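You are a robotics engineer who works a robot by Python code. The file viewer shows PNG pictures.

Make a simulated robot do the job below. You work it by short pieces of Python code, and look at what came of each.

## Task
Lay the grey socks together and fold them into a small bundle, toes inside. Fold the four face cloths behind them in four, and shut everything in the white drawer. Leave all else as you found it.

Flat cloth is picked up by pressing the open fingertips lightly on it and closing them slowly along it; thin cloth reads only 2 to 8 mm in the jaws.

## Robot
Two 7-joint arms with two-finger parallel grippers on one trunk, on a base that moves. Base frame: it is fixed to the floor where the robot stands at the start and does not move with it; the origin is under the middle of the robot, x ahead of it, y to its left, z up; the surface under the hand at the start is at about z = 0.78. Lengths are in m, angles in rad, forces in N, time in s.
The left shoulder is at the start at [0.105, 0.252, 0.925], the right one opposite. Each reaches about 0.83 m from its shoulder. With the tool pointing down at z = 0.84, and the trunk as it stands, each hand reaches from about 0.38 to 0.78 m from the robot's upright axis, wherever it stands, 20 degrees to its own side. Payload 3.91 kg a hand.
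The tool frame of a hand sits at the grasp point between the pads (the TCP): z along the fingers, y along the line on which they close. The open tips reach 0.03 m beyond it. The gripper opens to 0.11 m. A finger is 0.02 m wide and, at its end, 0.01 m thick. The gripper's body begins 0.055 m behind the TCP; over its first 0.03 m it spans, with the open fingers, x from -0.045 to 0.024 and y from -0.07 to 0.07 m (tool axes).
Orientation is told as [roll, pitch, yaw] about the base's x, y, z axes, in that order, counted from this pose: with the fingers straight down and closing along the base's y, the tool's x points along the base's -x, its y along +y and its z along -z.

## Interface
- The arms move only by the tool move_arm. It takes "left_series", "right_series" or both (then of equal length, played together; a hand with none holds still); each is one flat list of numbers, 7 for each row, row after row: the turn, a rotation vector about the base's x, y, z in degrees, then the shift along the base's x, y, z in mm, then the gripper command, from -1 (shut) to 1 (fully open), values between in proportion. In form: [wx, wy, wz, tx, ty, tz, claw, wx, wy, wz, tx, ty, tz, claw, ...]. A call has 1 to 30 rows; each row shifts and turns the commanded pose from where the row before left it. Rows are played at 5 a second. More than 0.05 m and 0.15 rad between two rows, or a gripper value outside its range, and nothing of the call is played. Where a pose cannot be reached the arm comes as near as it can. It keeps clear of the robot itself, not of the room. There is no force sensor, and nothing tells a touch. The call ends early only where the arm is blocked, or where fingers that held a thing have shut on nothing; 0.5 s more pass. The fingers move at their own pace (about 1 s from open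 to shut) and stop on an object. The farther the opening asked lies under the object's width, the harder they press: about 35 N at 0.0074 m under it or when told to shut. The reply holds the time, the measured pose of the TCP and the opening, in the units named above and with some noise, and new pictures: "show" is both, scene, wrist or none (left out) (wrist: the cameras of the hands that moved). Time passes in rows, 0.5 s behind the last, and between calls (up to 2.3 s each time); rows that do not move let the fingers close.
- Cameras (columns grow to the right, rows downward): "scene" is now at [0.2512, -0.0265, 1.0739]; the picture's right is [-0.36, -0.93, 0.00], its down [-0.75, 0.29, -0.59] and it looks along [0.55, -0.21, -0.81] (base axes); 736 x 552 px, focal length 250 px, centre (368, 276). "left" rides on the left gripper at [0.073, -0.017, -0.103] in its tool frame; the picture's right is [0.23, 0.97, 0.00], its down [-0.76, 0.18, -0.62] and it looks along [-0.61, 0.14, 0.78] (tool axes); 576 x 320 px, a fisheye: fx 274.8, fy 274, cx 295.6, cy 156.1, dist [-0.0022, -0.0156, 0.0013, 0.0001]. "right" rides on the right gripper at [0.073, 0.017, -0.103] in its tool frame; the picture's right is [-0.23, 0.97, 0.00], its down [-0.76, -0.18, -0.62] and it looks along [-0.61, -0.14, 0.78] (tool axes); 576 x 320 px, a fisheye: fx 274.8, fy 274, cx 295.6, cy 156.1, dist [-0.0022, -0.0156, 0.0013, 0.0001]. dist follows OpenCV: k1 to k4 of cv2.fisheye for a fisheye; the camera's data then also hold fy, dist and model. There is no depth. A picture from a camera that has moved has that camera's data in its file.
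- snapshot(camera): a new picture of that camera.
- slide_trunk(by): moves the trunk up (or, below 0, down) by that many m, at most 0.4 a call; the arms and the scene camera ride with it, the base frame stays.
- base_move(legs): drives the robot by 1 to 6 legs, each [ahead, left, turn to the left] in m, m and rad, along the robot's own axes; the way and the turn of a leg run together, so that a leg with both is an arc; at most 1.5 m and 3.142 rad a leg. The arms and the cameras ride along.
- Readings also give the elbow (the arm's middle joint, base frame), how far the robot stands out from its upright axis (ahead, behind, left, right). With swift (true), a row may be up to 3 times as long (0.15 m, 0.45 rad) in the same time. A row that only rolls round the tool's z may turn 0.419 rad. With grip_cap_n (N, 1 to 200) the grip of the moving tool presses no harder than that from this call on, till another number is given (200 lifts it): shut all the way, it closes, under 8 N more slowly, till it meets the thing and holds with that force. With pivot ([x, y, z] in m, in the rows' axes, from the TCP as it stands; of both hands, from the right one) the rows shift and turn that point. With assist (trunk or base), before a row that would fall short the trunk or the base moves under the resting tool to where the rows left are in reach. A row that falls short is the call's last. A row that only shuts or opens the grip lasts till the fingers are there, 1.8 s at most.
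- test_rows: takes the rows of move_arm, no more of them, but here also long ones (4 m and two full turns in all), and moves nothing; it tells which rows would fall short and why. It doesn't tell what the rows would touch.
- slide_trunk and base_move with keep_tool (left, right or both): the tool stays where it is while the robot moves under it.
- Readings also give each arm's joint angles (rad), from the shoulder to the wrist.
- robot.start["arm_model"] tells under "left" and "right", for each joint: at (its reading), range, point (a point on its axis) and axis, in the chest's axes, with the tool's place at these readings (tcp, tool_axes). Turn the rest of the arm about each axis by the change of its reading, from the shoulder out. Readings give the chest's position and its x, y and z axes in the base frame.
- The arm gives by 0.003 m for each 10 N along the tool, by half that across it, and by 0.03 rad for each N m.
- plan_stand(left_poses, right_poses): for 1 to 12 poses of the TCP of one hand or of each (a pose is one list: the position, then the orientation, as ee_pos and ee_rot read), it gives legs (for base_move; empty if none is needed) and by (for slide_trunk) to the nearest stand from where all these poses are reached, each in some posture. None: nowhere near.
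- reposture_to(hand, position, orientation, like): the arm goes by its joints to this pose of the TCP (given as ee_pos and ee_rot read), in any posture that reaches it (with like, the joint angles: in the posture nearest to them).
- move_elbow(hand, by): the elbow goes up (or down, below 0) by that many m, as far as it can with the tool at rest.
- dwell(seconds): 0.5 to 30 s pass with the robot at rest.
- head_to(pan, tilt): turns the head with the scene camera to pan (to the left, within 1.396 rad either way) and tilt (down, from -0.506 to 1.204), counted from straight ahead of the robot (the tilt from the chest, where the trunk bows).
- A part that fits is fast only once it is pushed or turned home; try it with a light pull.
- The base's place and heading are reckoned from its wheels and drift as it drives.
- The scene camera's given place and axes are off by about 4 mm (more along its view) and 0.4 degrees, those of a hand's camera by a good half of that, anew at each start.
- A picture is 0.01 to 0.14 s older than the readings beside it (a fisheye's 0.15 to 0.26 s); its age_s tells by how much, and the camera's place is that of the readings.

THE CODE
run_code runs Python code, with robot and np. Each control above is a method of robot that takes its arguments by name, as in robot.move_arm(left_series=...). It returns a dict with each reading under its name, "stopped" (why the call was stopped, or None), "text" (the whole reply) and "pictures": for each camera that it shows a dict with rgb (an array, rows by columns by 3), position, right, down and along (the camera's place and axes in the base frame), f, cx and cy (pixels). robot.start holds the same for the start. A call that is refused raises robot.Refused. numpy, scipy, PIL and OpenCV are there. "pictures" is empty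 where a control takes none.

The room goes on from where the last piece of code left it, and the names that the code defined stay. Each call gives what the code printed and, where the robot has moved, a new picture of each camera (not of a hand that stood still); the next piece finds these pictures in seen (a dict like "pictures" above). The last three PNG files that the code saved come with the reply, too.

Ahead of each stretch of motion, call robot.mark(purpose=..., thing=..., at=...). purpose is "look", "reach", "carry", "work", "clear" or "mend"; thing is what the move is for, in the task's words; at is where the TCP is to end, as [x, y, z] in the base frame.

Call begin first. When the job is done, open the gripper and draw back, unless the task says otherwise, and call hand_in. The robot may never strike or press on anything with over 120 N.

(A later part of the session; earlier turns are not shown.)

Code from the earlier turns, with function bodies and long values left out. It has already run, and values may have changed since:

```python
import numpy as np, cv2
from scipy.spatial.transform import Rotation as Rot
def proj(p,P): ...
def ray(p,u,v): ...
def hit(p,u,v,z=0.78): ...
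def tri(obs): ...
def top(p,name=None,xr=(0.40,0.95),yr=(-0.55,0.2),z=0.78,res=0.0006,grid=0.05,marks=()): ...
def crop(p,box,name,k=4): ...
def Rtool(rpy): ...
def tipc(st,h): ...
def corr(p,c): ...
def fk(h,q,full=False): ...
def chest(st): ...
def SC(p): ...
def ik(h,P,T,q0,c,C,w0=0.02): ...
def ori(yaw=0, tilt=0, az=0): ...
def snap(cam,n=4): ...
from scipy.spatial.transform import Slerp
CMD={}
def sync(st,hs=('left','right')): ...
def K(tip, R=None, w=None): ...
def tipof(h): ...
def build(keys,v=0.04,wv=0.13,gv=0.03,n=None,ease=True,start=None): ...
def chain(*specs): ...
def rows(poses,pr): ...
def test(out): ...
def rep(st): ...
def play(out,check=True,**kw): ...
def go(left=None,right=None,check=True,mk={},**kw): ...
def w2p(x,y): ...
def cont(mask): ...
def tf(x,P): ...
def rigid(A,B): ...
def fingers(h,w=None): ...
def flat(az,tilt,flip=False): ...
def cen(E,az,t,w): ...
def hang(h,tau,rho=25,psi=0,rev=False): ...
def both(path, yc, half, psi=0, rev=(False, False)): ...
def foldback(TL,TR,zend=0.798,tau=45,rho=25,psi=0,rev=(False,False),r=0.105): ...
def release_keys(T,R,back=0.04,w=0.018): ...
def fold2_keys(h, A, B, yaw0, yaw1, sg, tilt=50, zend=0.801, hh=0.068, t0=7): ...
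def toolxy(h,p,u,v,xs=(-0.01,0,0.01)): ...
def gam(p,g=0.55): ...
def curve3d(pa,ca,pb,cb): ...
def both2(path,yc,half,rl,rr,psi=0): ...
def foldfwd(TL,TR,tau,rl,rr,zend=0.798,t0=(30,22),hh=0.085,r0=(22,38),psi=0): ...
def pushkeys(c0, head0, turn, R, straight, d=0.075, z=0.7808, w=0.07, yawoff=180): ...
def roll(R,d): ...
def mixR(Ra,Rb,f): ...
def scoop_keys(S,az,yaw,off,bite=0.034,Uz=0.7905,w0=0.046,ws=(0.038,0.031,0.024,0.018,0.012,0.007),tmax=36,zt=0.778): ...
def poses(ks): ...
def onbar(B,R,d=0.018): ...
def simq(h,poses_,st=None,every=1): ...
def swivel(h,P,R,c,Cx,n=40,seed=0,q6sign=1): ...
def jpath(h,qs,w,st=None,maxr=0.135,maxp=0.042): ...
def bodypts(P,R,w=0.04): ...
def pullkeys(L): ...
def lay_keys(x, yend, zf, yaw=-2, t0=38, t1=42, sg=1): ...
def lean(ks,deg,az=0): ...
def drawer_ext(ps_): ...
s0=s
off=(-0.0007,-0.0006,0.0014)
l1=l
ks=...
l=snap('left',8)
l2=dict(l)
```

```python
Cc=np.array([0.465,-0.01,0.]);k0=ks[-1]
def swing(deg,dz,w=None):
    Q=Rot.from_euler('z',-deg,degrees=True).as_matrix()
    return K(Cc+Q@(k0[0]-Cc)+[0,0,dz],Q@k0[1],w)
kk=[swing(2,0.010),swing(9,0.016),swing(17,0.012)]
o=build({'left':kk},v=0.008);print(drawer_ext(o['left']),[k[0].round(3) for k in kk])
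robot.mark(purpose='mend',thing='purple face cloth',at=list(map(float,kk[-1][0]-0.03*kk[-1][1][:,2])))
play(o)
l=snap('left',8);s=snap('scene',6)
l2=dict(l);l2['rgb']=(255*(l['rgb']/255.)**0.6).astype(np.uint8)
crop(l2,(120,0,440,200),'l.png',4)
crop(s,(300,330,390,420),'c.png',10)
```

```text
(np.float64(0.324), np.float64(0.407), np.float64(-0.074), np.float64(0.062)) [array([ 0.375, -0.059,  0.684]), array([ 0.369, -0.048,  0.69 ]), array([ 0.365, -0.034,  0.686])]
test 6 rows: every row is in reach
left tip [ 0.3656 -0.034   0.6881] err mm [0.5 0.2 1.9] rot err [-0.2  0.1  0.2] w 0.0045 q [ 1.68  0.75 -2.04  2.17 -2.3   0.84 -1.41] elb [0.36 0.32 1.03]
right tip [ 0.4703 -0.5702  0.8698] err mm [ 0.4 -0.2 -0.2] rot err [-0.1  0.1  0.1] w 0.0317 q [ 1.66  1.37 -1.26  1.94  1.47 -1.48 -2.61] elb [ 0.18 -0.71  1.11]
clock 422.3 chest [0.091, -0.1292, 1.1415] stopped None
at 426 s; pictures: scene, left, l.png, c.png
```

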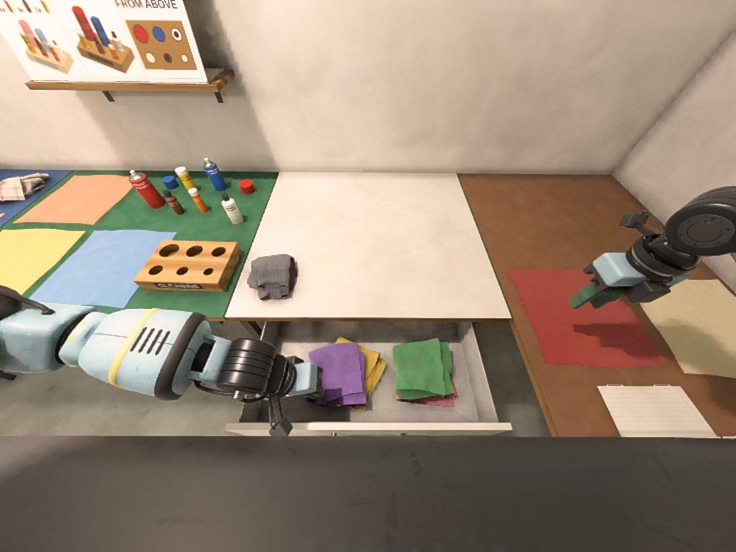

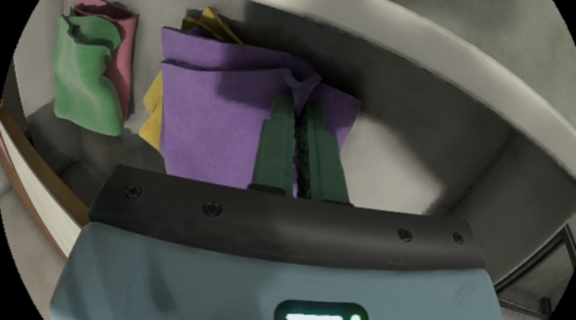

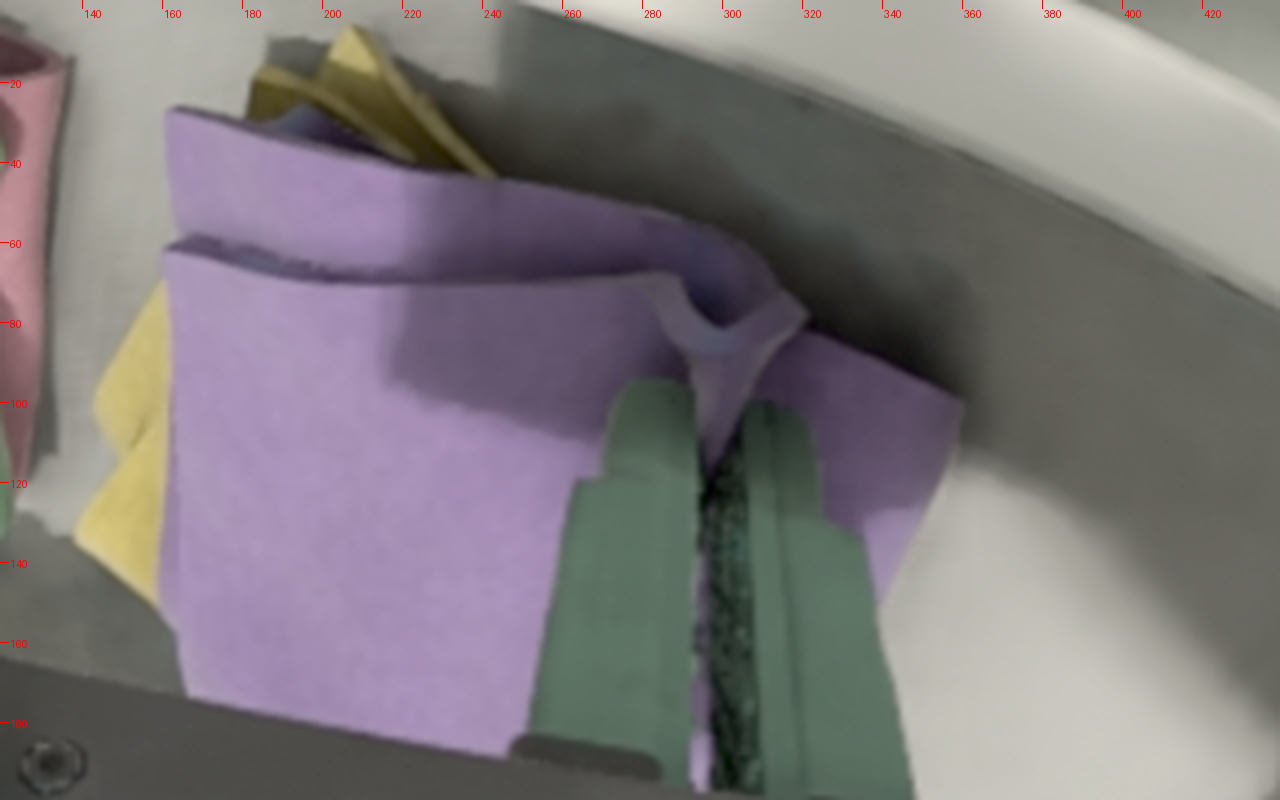

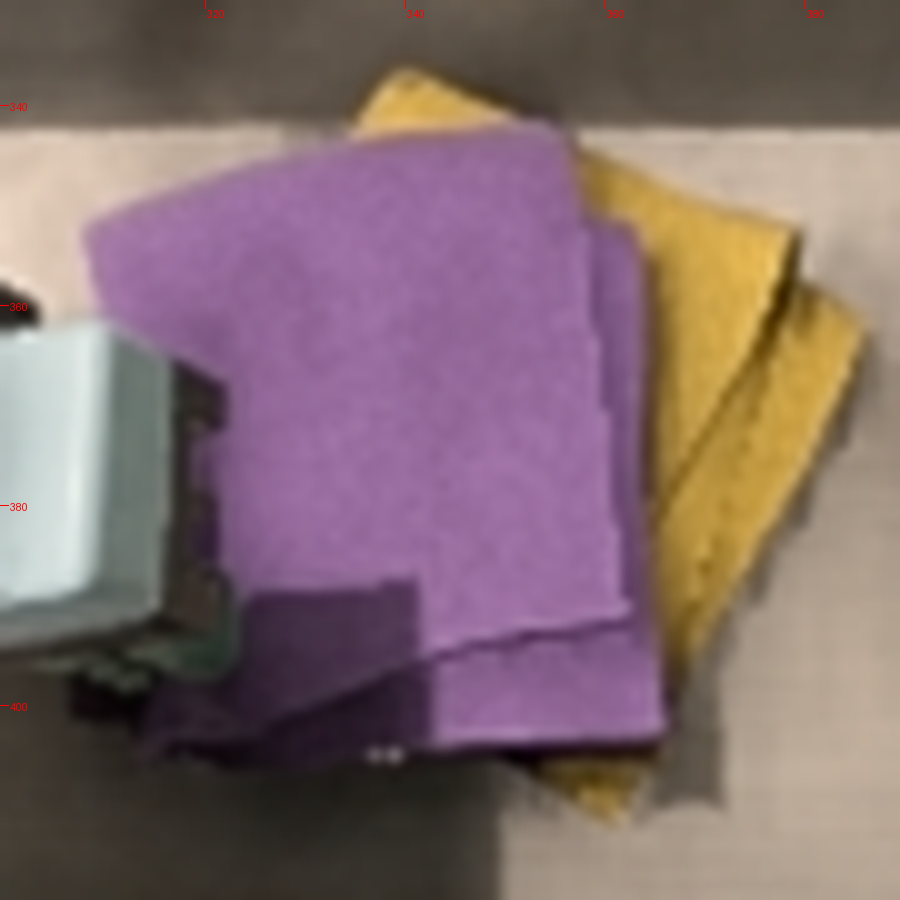

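```python
R_=kk[-1][1]
k2=[K([0.365,-0.029,0.686],R_,0.02),K([0.365,-0.015,0.700],ori(2,12,-88),0.03),K([0.37,0.002,0.73],ori(1,8,-89),0.042),K([0.40,0.02,0.80],ori(0,3,-90),0.07)]
o=build({'left':k2},v=[0.006,0.012,0.02,0.035],gv=0.009);print(drawer_ext(o['left']))
robot.mark(purpose='clear',thing='purple face cloth',at=list(map(float,k2[-1][0]-0.03*k2[-1][1][:,2])))
play(o)
l=snap('left',6);s=snap('scene',8)
s2=dict(s);s2['rgb']=(255*(s['rgb']/255.)**0.75).astype(np.uint8)
top(s2,'d.png',xr=(0.30,0.52),yr=(-0.22,0.06),z=0.685,res=0.00028,grid=0.02)
crop(s,(230,235,320,315),'c.png',10)
```

```text
(np.float64(0.338), np.float64(0.407), np.float64(-0.048), np.float64(0.067))
test 10 rows: every row is in reach
left tip [0.4002 0.0205 0.8021] err mm [0.1 0.5 2.1] rot err [ 0.  -0.1 -0.1] w 0.0698 q [ 2.04  0.77 -1.97  2.3  -1.86  1.22 -1.53] elb [0.38 0.32 1.12]
right tip [ 0.4703 -0.5702  0.8698] err mm [ 0.4 -0.2 -0.2] rot err [-0.1  0.1  0.1] w 0.0317 q [ 1.66  1.37 -1.26  1.94  1.47 -1.48 -2.61] elb [ 0.18 -0.71  1.11]
clock 428.3 chest [0.0911, -0.1291, 1.1409] stopped None
at 428 s; pictures: scene, left, d.png, c.png
```

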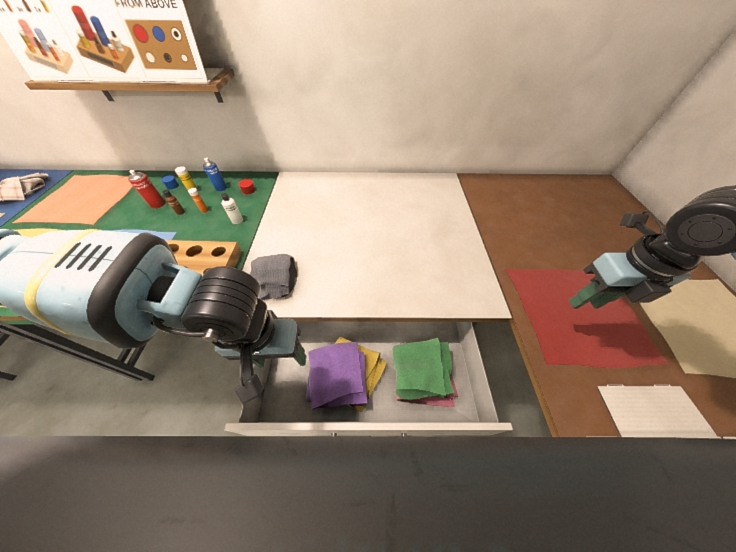

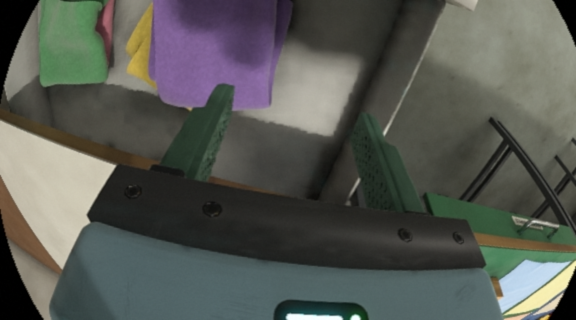

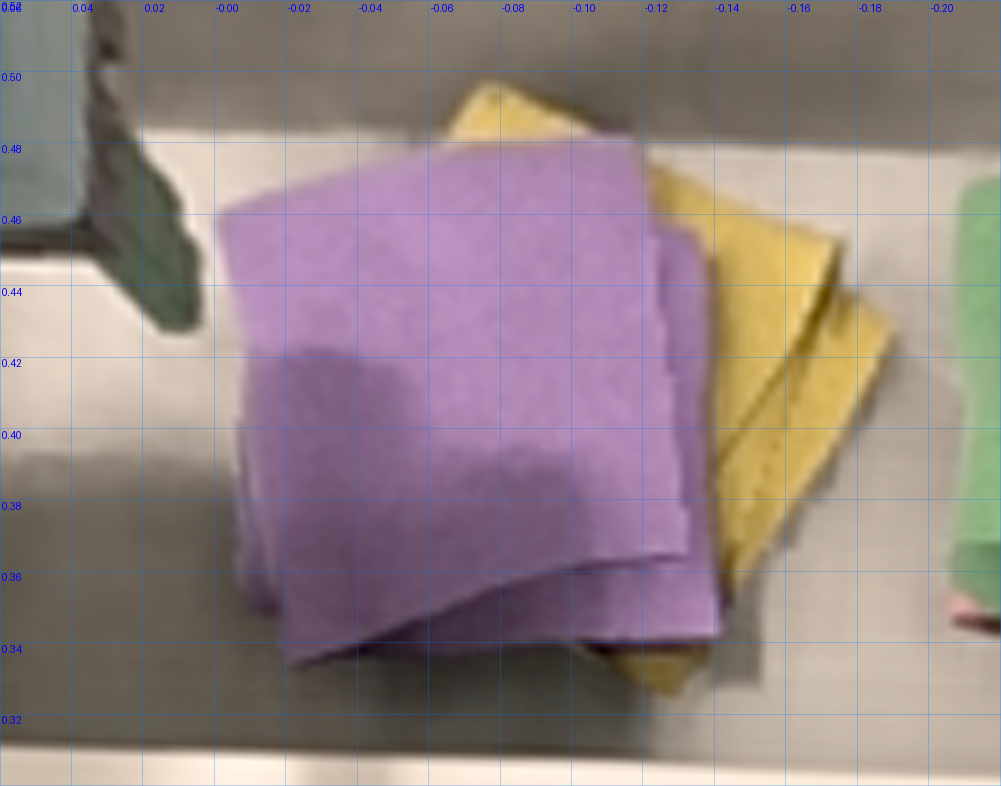

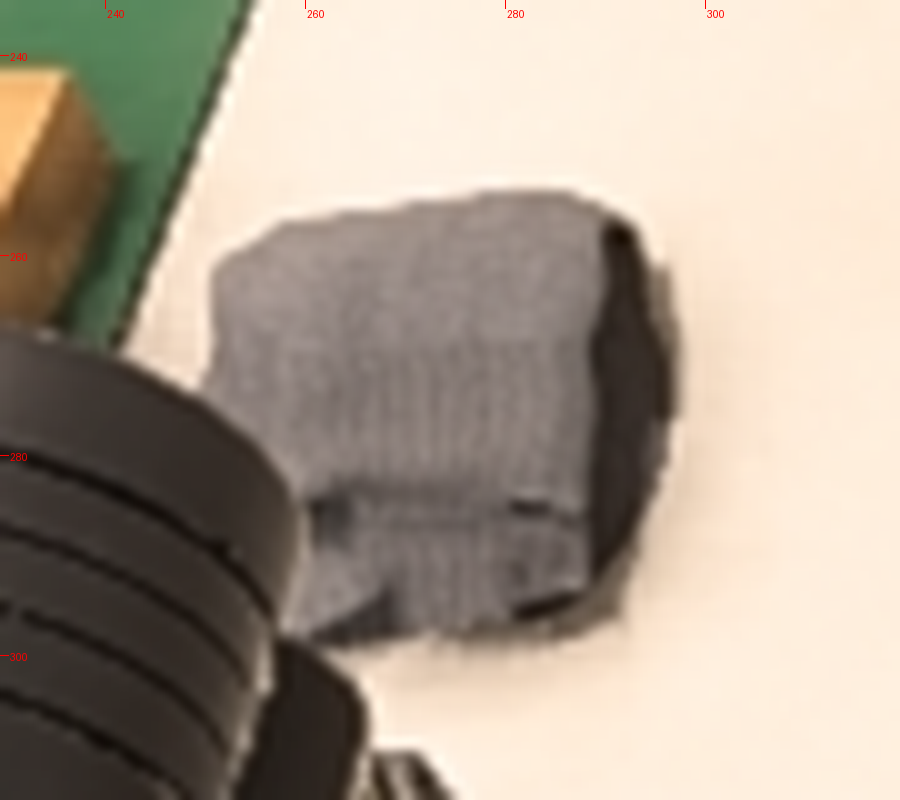

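```python
s_sock=s
robot.mark(purpose='reach',thing='grey socks',at=[0.62,0.085,0.81])
go(left=[K([0.47,0.05,0.85],ori(0,2,0),0.09),K([0.585,0.082,0.872],ori(0,2,0),0.11)],v=0.04)
l=snap('left',8);s=snap('scene',4)
l2=dict(l);l2['rgb']=(255*(l['rgb']/255.)**0.65).astype(np.uint8)
crop(l2,(140,0,460,220),'l.png',4)
top(l2,'d.png',xr=(0.52,0.72),yr=(-0.01,0.19),z=0.80,res=0.00025,grid=0.02)
print(l['position'])
```

```text
test 7 rows: every row is in reach
left tip [0.585  0.0813 0.8737] err mm [ 0.  -0.7  1.7] rot err [ 0.1 -0.   0. ] w 0.1098 q [ 2.18  0.74 -1.87  1.72 -1.53  1.33 -2.14] elb [0.39 0.32 1.16]
right tip [ 0.4703 -0.5702  0.8699] err mm [ 0.4 -0.2 -0.1] rot err [-0.1  0.1  0.1] w 0.0317 q [ 1.66  1.37 -1.27  1.94  1.47 -1.48 -2.61] elb [ 0.18 -0.71  1.11]
clock 430.1 chest [0.0908, -0.1291, 1.1422] stopped None
[0.5073 0.0634 1.0032]
at 430 s; pictures: scene, left, l.png, d.png
```

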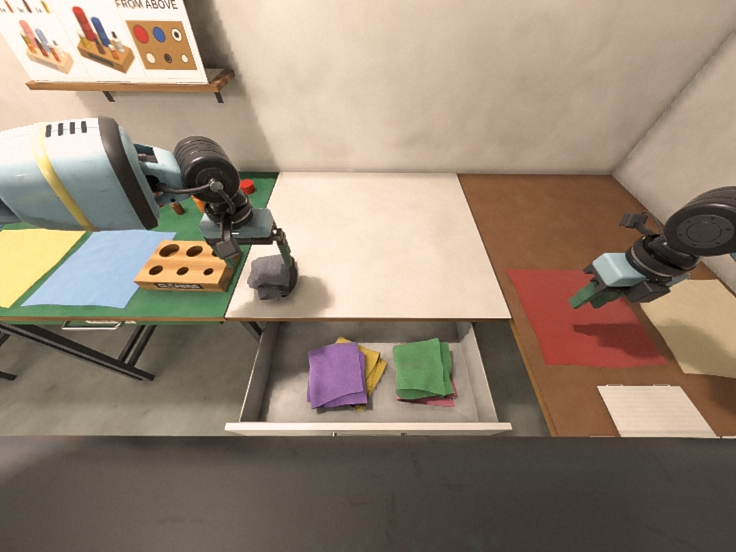

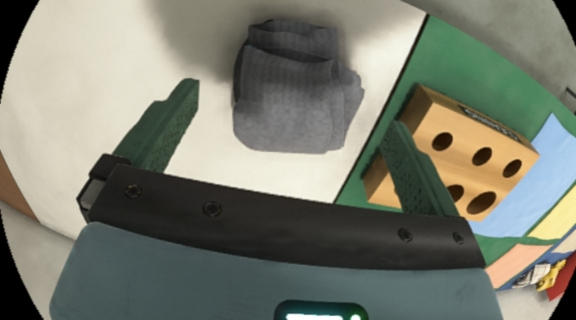

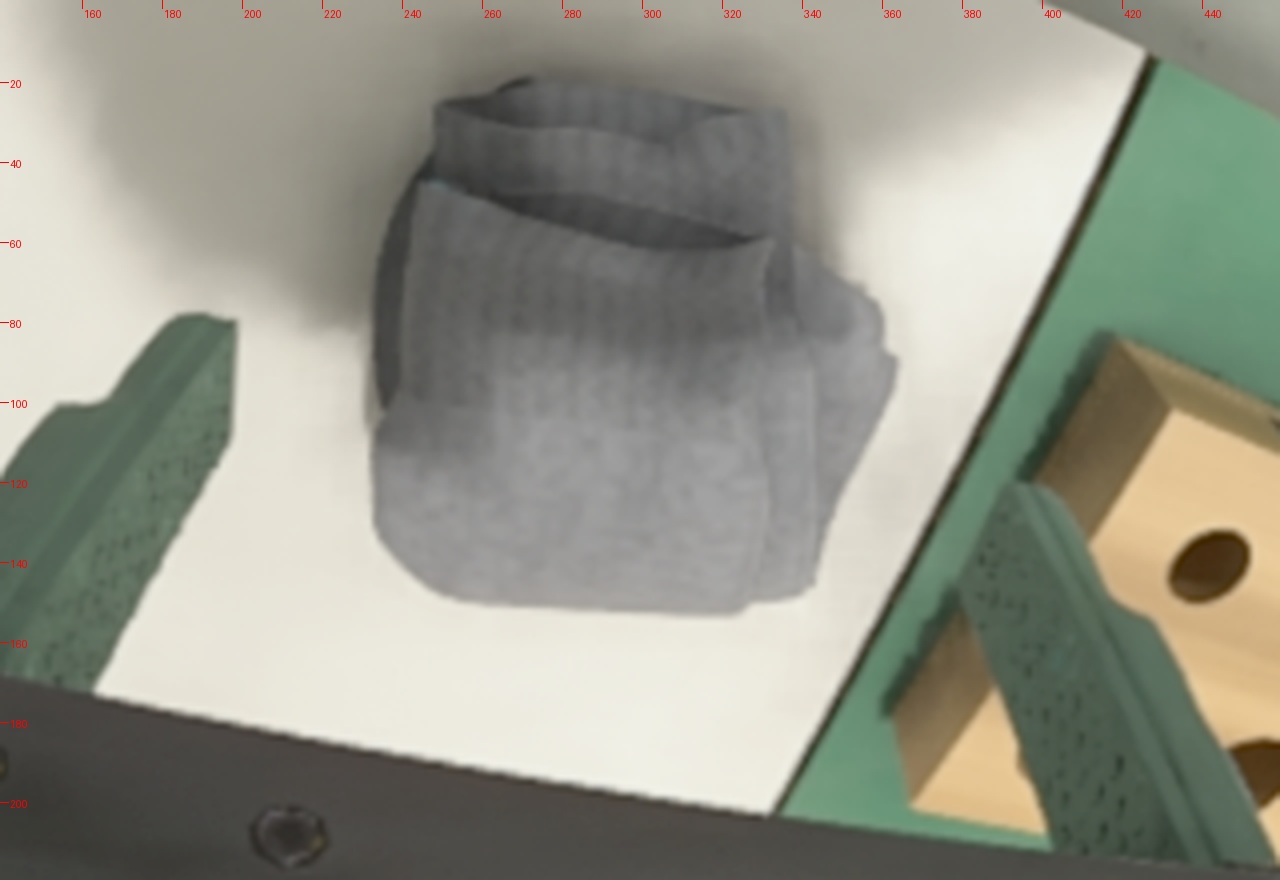

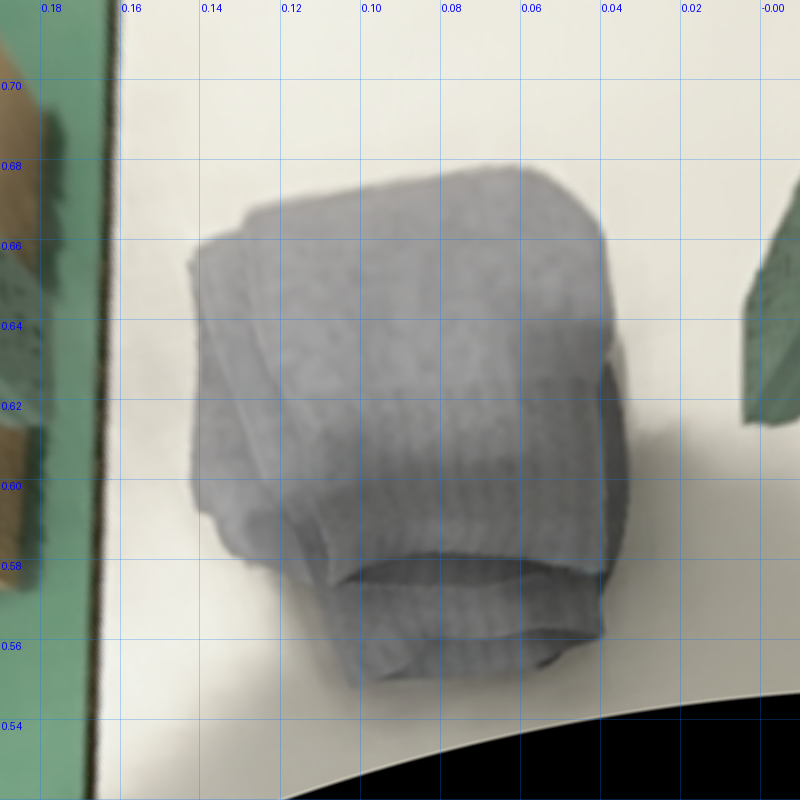

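```python
s=snap('scene',8);l_s=l
s2=dict(s);s2['rgb']=(255*(s['rgb']/255.)**0.7).astype(np.uint8)
crop(s2,(235,240,315,310),'c.png',12)
for tm in (40,46,52):
    ks=scoop_keys((0.615,0.032),94,4,(0,-0.0005,0.0017),bite=0.042,Uz=0.806,zt=0.7772,w0=0.056,ws=(0.049,0.042,0.035,0.028,0.021,0.014),tmax=tm)
    pre=K(ks[0][0]+[0,0,0.045],ks[0][1],ks[0][2])
    o=build({'left':[pre,ks[0]]});o['left']+=poses(ks[1:]);test(o)
for k in ks: print(k[0].round(4),np.degrees(np.arccos(-k[1][2,2])).round(1),k[2],bodypts(k[0]-0.03*k[1][:,2],k[1],k[2])[:8,2].min().round(3))
simq('left',o['left'],every=3)
print([j['range'] for j in robot.start['arm_model']['left']['joints']] if 'joints' in robot.start['arm_model']['left'] else robot.start['arm_model']['left'].keys())
```

```text
test 13 rows: every row is in reach
test 13 rows: every row is in reach
test 13 rows: every row is in reach
[0.6138 0.0493 0.7921] 25.9 0.056 0.838
[0.6136 0.0531 0.7923] 29.2 0.049 0.832
[0.6133 0.057  0.7927] 33.6 0.042 0.825
[0.613  0.061  0.7931] 39.8 0.035 0.814
[0.6127 0.0653 0.7937] 49.3 0.028 0.796
[0.6125 0.0679 0.796 ] 52.0 0.021 0.793
[0.6124 0.0701 0.7988] 52.0 0.014 0.796
[0.6124 0.0701 0.7988] 52.0 0.0 0.796
1 [0.591 0.075 0.871] [ 2.18  0.67 -1.89  1.67 -1.54  1.37 -2.12] elb [0.4  0.3  1.16] wr [0.59 0.06 1.09] 0.0 0.0
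4 [0.614 0.05  0.842] [ 2.13  0.32 -2.    1.36 -1.59  1.57 -2.02] elb [0.44 0.19 1.15] wr [ 0.62 -0.04  1.04] 0.0 0.0
7 [0.614 0.053 0.792] [ 2.04  0.24 -2.06  1.25 -1.64  1.56 -2.01] elb [0.45 0.16 1.12] wr [ 0.62 -0.05  0.98] 0.0 0.0
10 [0.613 0.065 0.794] [ 1.98  0.03 -2.2   1.02 -1.68  1.77 -2.04] elb [0.45 0.1  1.09] wr [ 0.62 -0.1   0.94] 0.0 0.0
13 [0.612 0.07  0.799] [ 1.98  0.02 -2.22  1.01 -1.69  1.8  -2.04] elb [0.45 0.09 1.09] wr [ 0.62 -0.1   0.93] 0.0 0.0
dict_keys(['at', 'range', 'point', 'axis', 'slides', 'tcp', 'tool_axes'])
at 430 s; pictures: scene, c.png
```

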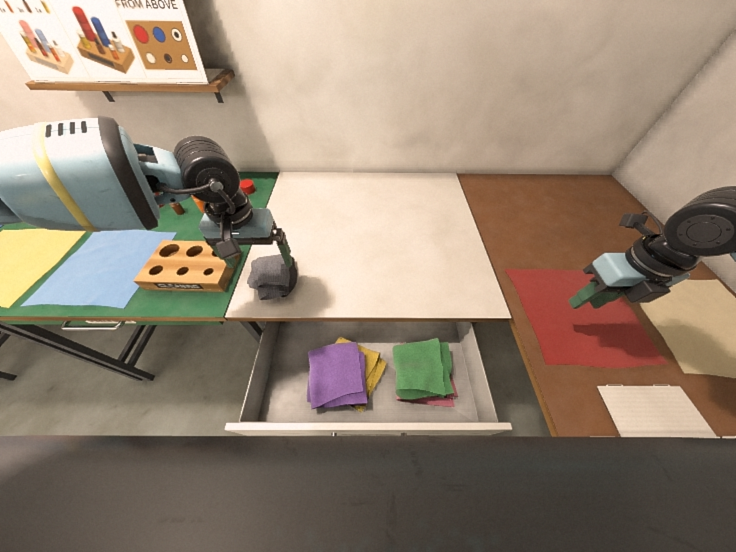

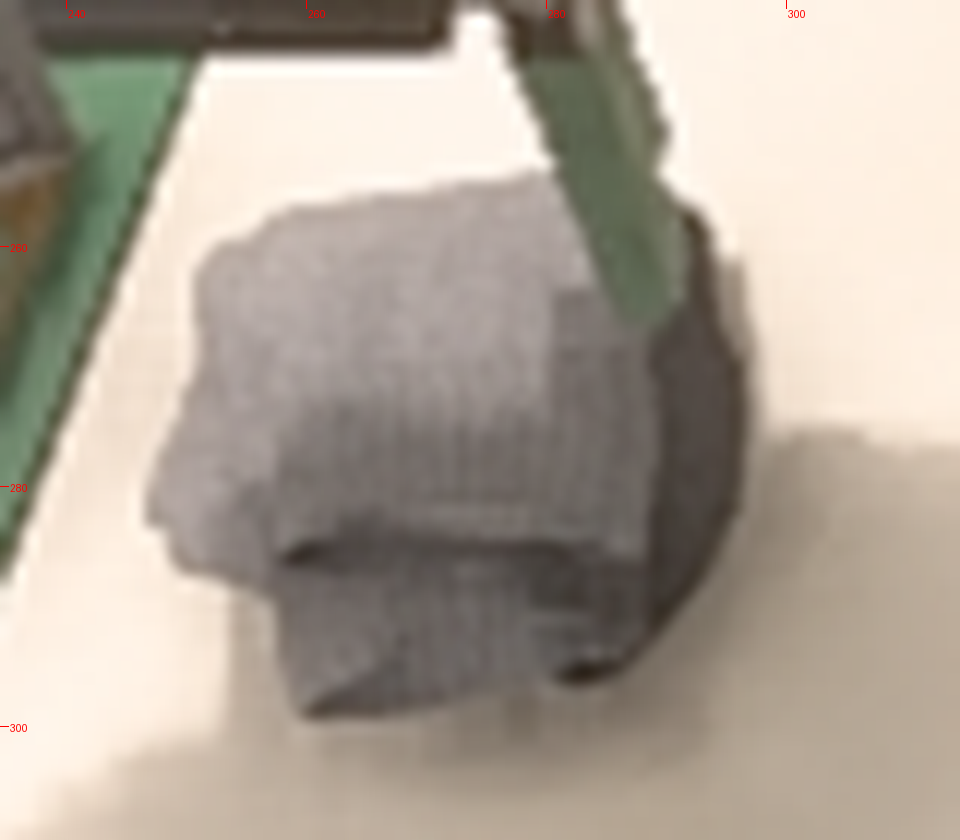

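```python
for n,a,b in (('top cuff L',(332.5,59.5),(257.5,286.3)),('top cuff R',(245,44.5),(288.3,285.5)),('low cuff L',(335,27),(259.5,299.2)),('instep',(364,89),(246.7,281.8)),('far L',(343,145),(251,262))):
    X,e=tri([(l_s,*a),(s,*b)]);print(n,X.round(4),e)
ks=scoop_keys((0.617,0.030),94,4,(0,-0.0005,0.0017),bite=0.044,Uz=0.808,zt=0.7772,w0=0.060,ws=(0.052,0.044,0.036,0.028,0.021,0.014),tmax=50)
pre=K(ks[0][0]+[0,0,0.047],ks[0][1],ks[0][2])
robot.mark(purpose='reach',thing='grey socks',at=list(map(float,ks[-1][0]-0.03*ks[-1][1][:,2])))
go(left=[pre],v=0.025,gv=0.015)
l=snap('left',8)
l2=dict(l);l2['rgb']=(255*(l['rgb']/255.)**0.55).astype(np.uint8)
crop(l2,(160,0,480,220),'l.png',4)
print(l['position'])
```

```text
top cuff L [0.5706 0.1049 0.811 ] [array([-0.3,  0.1]), array([-0.1,  0.1])]
top cuff R [0.5778 0.0385 0.7998] [array([-0.9,  0.8]), array([-0.2,  0.3])]
low cuff L [0.5508 0.1041 0.7865] [array([-0.2,  0. ]), array([-0.1,  0. ])]
instep [0.5931 0.1406 0.7984] [array([-0.8,  0.1]), array([-0.3,  0.1])]
far L [0.6482 0.1401 0.807 ] [array([-0.,  0.]), array([0., 0.])]
test 5 rows: every row is in reach
left tip [0.6154 0.0472 0.8419] err mm [-0.2 -0.3  1.9] rot err [-0.1  0.3  0.3] w 0.0598 q [ 2.12  0.29 -2.    1.32 -1.59  1.61 -2.02] elb [0.45 0.18 1.15]
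right tip [ 0.4705 -0.5705  0.8697] err mm [ 0.6 -0.4 -0.3] rot err [-0.2  0.1  0. ] w 0.0317 q [ 1.66  1.37 -1.27  1.94  1.47 -1.48 -2.61] elb [ 0.18 -0.71  1.11]
clock 431.4 chest [0.091, -0.1294, 1.1421] stopped None
[ 0.5488 -0.0322  0.9537]
at 431 s; pictures: scene, left, l.png
```

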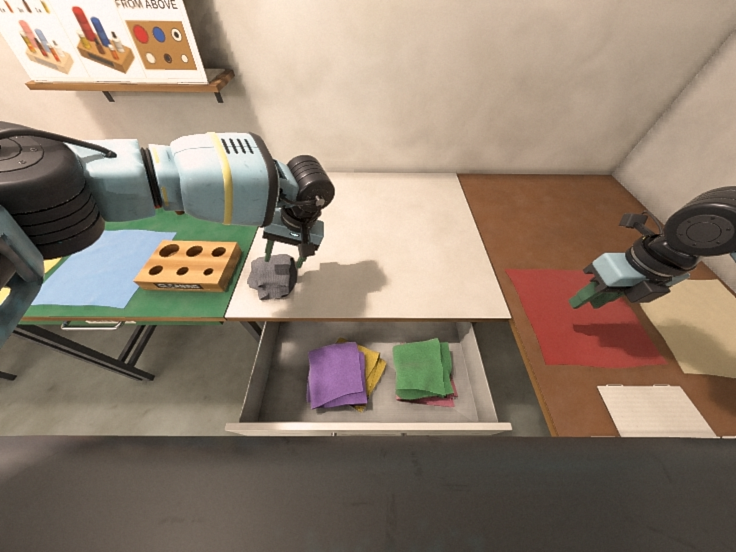

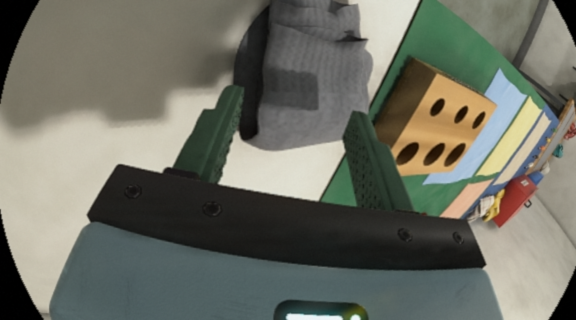

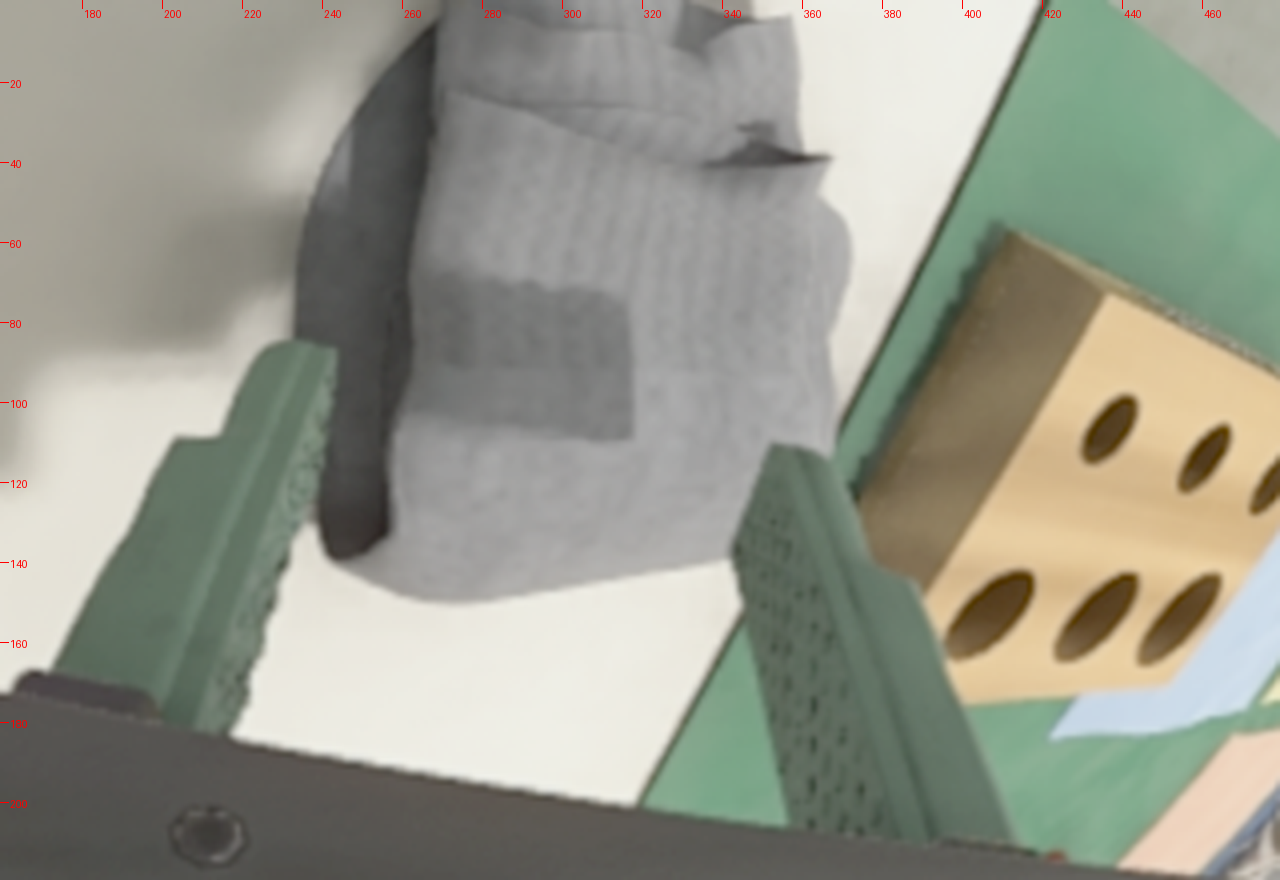

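```python
for z in (0.779,0.785): print(z,[hit(l,u,v,z).round(3).tolist() for u,v in ((240,45),(234,70),(233,85),(239,130))],[hit(l_s,u,v,z).round(3).tolist() for u,v in ((237,55),(233,80),(233,100))])
print(tri([(l_s,245,44.5),(l,271,22)]),tri([(l_s,332.5,59.5),(l,367,39)]))
ks=scoop_keys((0.617,0.029),94,4,(0,-0.0005,0.0017),bite=0.044,Uz=0.801,zt=0.7775,w0=0.058,ws=(0.050,0.042,0.035,0.028,0.021,0.014),tmax=50)
for k in ks: print(k[0].round(4),np.degrees(np.arccos(-k[1][2,2])).round(1),k[2])
go(left=[ks[0]],v=0.014)
l=snap('left',8)
l2=dict(l);l2['rgb']=(255*(l['rgb']/255.)**0.55).astype(np.uint8)
crop(l2,(160,0,480,220),'l.png',4)
```

```text
0.779 [[0.6, 0.029, 0.779], [0.619, 0.028, 0.779], [0.63, 0.03, 0.779], [0.671, 0.043, 0.779]] [[0.595, 0.031, 0.779], [0.62, 0.031, 0.779], [0.641, 0.033, 0.779]]
0.785 [[0.598, 0.027, 0.785], [0.616, 0.026, 0.785], [0.628, 0.028, 0.785], [0.667, 0.04, 0.785]] [[0.593, 0.032, 0.785], [0.617, 0.031, 0.785], [0.637, 0.034, 0.785]]
(array([0.57745997, 0.03855051, 0.79682495]), [array([-0.1, -0.7]), array([0.1, 0.8])]) (array([0.57060238, 0.10512286, 0.81042527]), [array([-0. , -0.1]), array([0. , 0.1])])
[0.6158 0.0462 0.7893] 20.2 0.058
[0.6155 0.0504 0.7895] 23.1 0.05
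[0.6152 0.0547 0.7898] 26.9 0.042
[0.615  0.0585 0.7902] 31.5 0.035
[0.6147 0.0624 0.7906] 38.2 0.028
[0.6144 0.0666 0.7913] 49.3 0.021
[0.6142 0.0689 0.7939] 50.0 0.014
[0.6142 0.0689 0.7939] 50.0 0.0
test 5 rows: every row is in reach
left tip [0.6157 0.0462 0.7915] err mm [-0.3 -0.1  2.2] rot err [ 0.2 -0.2  0. ] w 0.057 q [ 2.05  0.32 -2.02  1.32 -1.61  1.46 -2.02] elb [0.44 0.19 1.12]
right tip [ 0.4702 -0.5703  0.8699] err mm [ 0.3 -0.3 -0.1] rot err [-0.1  0.1  0.1] w 0.0317 q [ 1.66  1.37 -1.26  1.94  1.47 -1.48 -2.61] elb [ 0.18 -0.7   1.11]
clock 433.0 chest [0.0909, -0.1291, 1.1417] stopped None
at 433 s; pictures: scene, left, l.png
```

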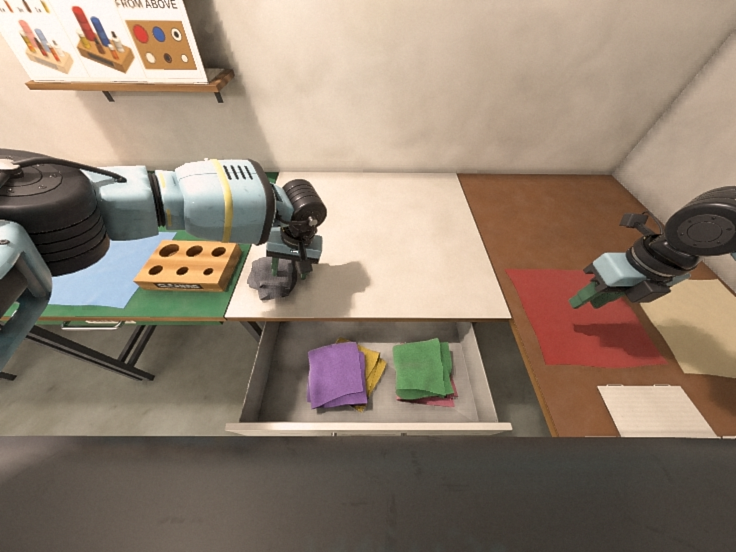

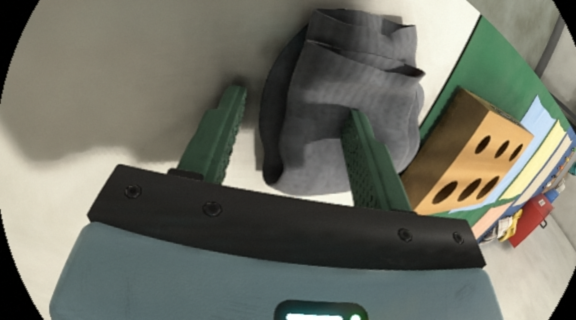

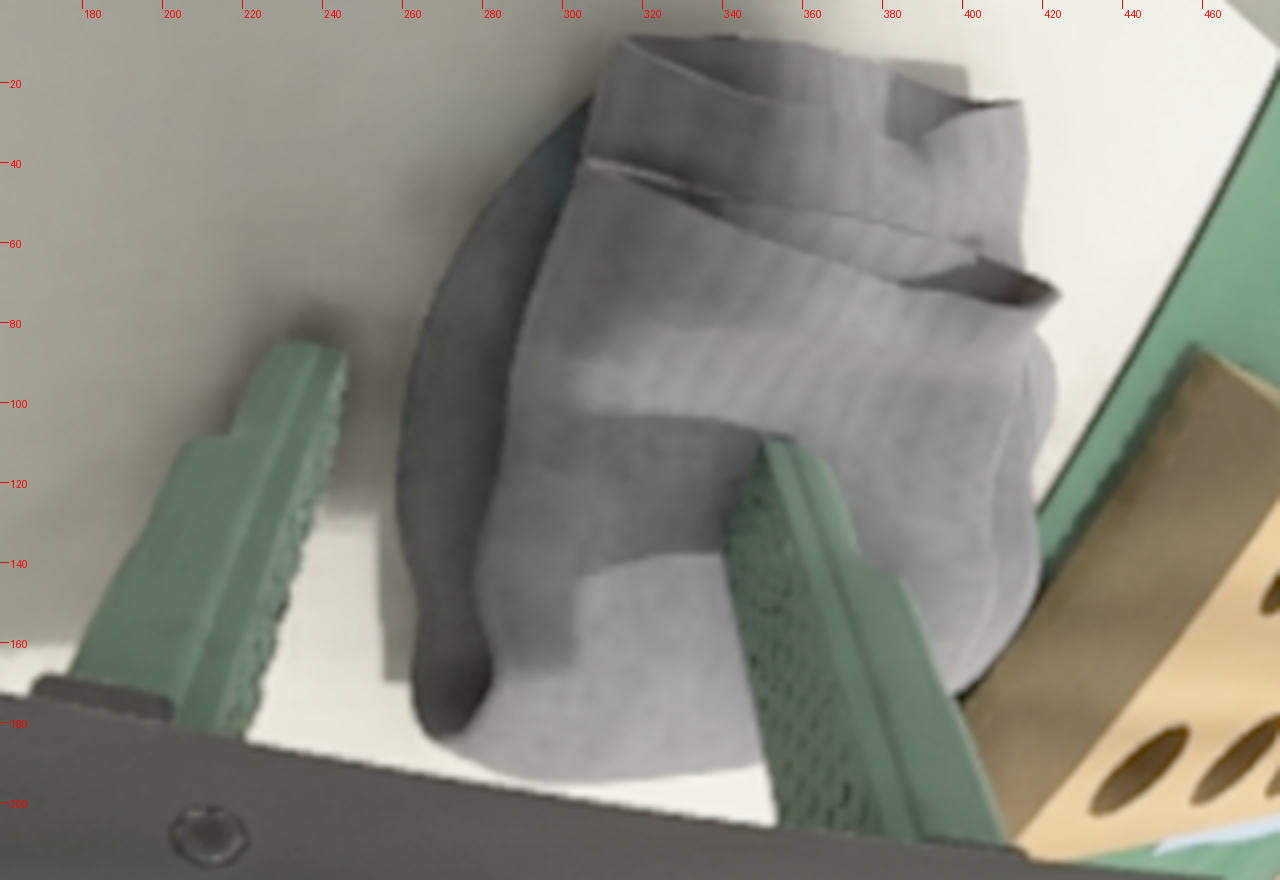

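```python
ks=scoop_keys((0.617,0.029),94,4,(0,-0.0005,0.0019),bite=0.046,Uz=0.797,zt=0.7768,w0=0.056,ws=(0.049,0.042,0.035,0.028,0.022,0.016,0.011),tmax=50)
for k in ks: print(k[0].round(4),np.degrees(np.arccos(-k[1][2,2])).round(1),k[2])
robot.mark(purpose='reach',thing='grey socks',at=list(map(float,ks[-1][0]-0.03*ks[-1][1][:,2])))
pp=poses(ks)
# keep each row's turn under the limit
out=[];pr=CMD['left']
for x in pp:
    if Rot.from_matrix(x[1]@pr[1].T).magnitude()>0.14:
        out.append(((x[0]+pr[0])/2,Slerp([0,1],Rot.from_matrix([pr[1],x[1]]))(0.5).as_matrix(),(x[2]+pr[2])/2))
    out.append(x);pr=x
play({'left':out})
l=snap('left',8);s=snap('scene',4)
l2=dict(l);l2['rgb']=(255*(l['rgb']/255.)**0.55).astype(np.uint8)
crop(l2,(160,0,480,220),'l.png',4)
crop(s,(235,230,335,310),'c.png',10)
```

```text
[0.6157 0.0488 0.7865] 17.8 0.056
[0.6154 0.0524 0.7867] 20.0 0.049
[0.6151 0.0561 0.7869] 22.9 0.042
[0.6149 0.0598 0.7872] 26.7 0.035
[0.6146 0.0636 0.7877] 32.1 0.028
[0.6144 0.0669 0.7882] 39.1 0.022
[0.6141 0.0703 0.789 ] 50.0 0.016
[0.614  0.0719 0.7909] 50.0 0.011
[0.614  0.0719 0.7909] 50.0 0.0
test 10 rows: every row is in reach
left tip [0.6139 0.0722 0.7938] err mm [-0.2  0.3  2.9] rot err [ 0.1 -0.1 -0.1] w 0.0061 q [ 1.98  0.04 -2.21  1.02 -1.69  1.77 -2.04] elb [0.45 0.1  1.09]
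right tip [ 0.4701 -0.5702  0.8699] err mm [ 0.2 -0.2 -0.1] rot err [-0.1  0.1  0.1] w 0.0317 q [ 1.66  1.37 -1.26  1.94  1.47 -1.48 -2.61] elb [ 0.18 -0.7   1.11]
clock 435.7 chest [0.0907, -0.129, 1.1417] stopped None
at 440 s; pictures: scene, left, l.png, c.png
```

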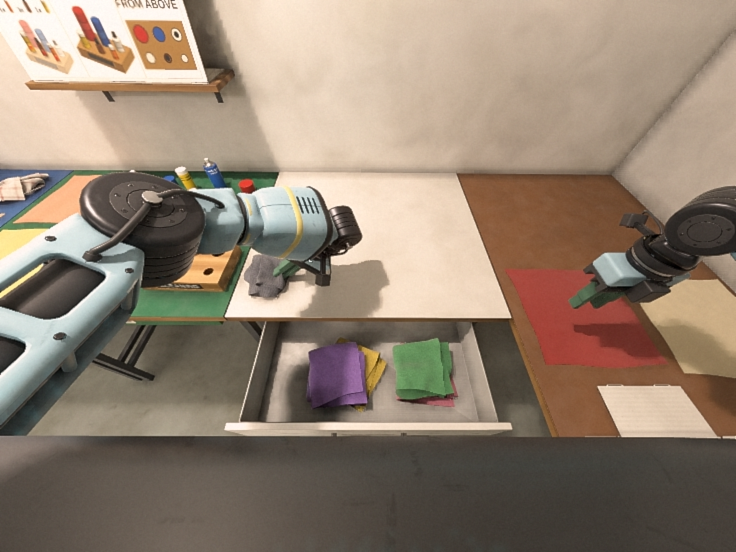

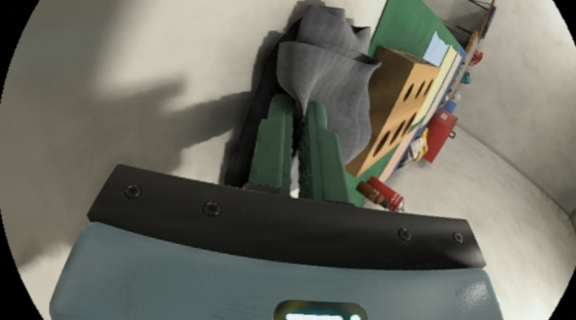

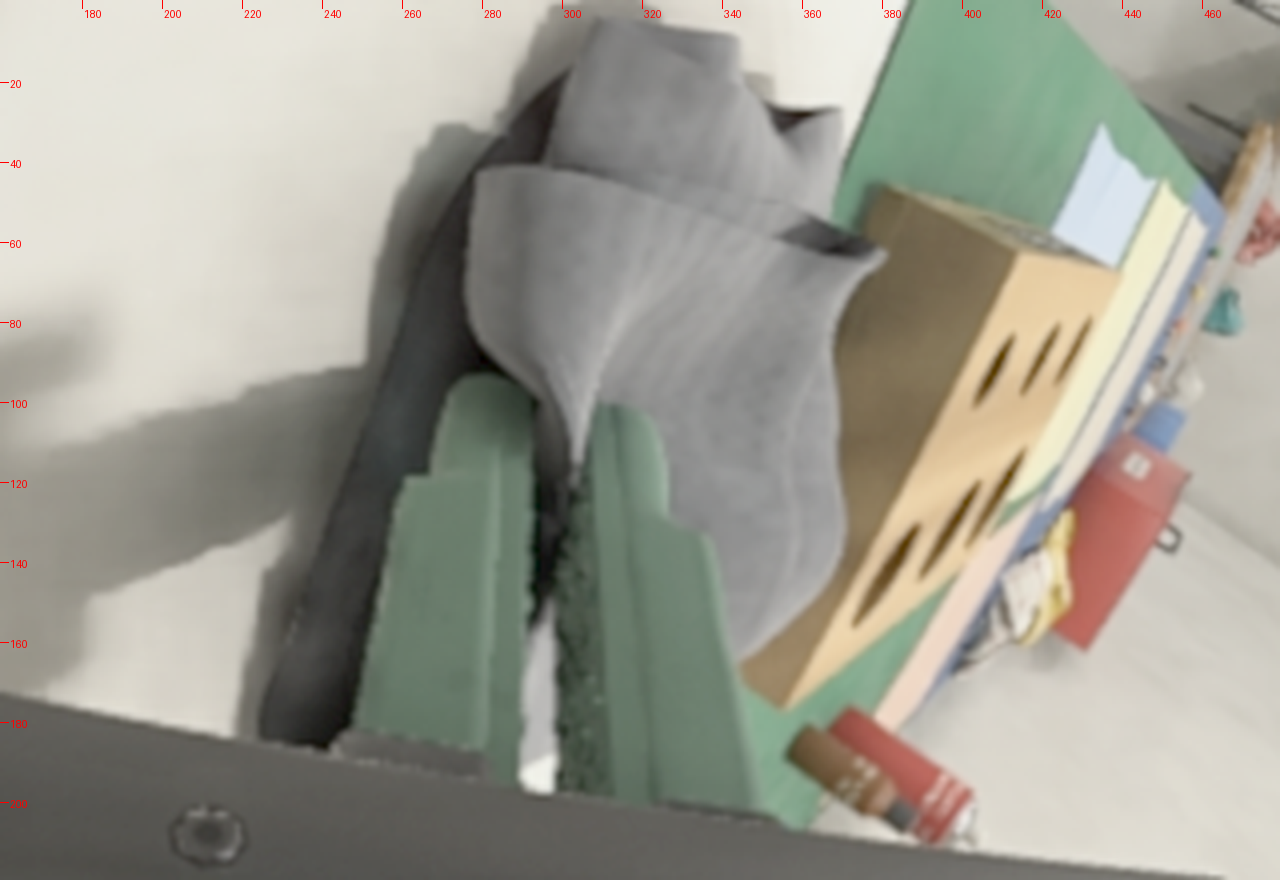

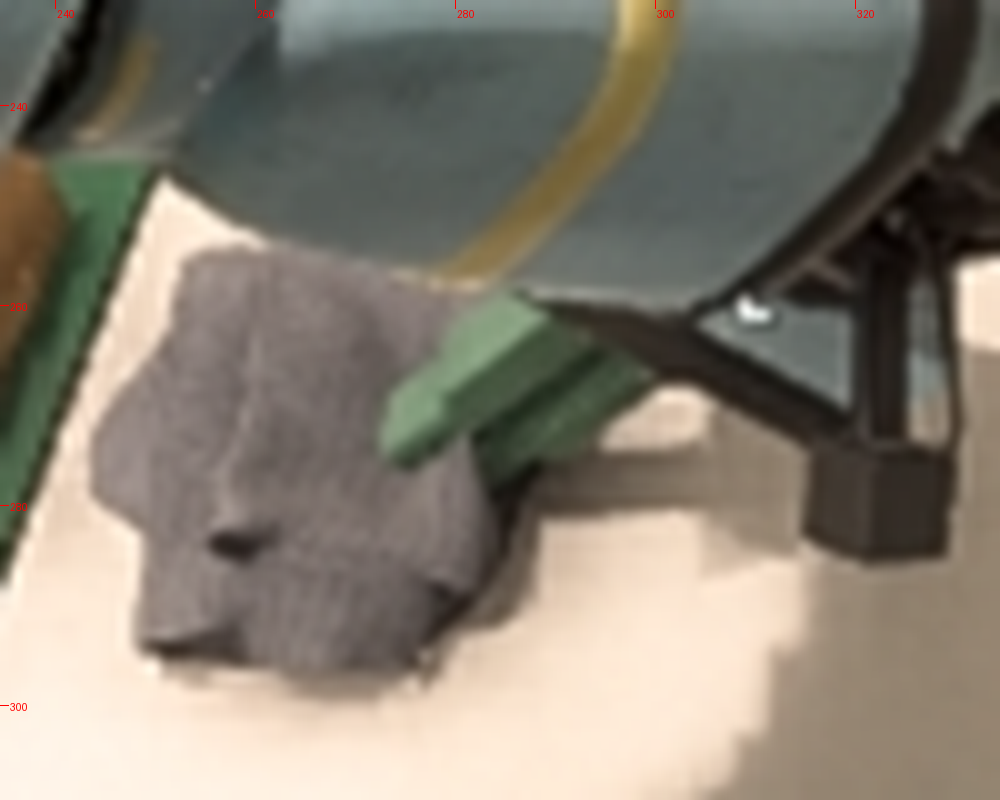

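```python
l=snap('left',16)
l2=dict(l);l2['rgb']=(255*np.clip(l['rgb']/160.,0,1)**0.5).astype(np.uint8)
crop(l2,(210,10,350,200),'l.png',6)
for z in (0.778,0.782): print(z,[hit(l,u,v,z).round(3).tolist() for u,v in ((278,42),(262,75),(252,105),(238,145),(225,175))])
print(l['position'])
```

```text
0.778 [[0.578, 0.06, 0.778], [0.596, 0.055, 0.778], [0.613, 0.053, 0.778], [0.638, 0.048, 0.778], [0.658, 0.041, 0.778]]
0.782 [[0.577, 0.055, 0.782], [0.594, 0.05, 0.782], [0.61, 0.048, 0.782], [0.634, 0.044, 0.782], [0.653, 0.037, 0.782]]
[ 0.5487 -0.0461  0.8652]
at 449 s; pictures: l.png
```

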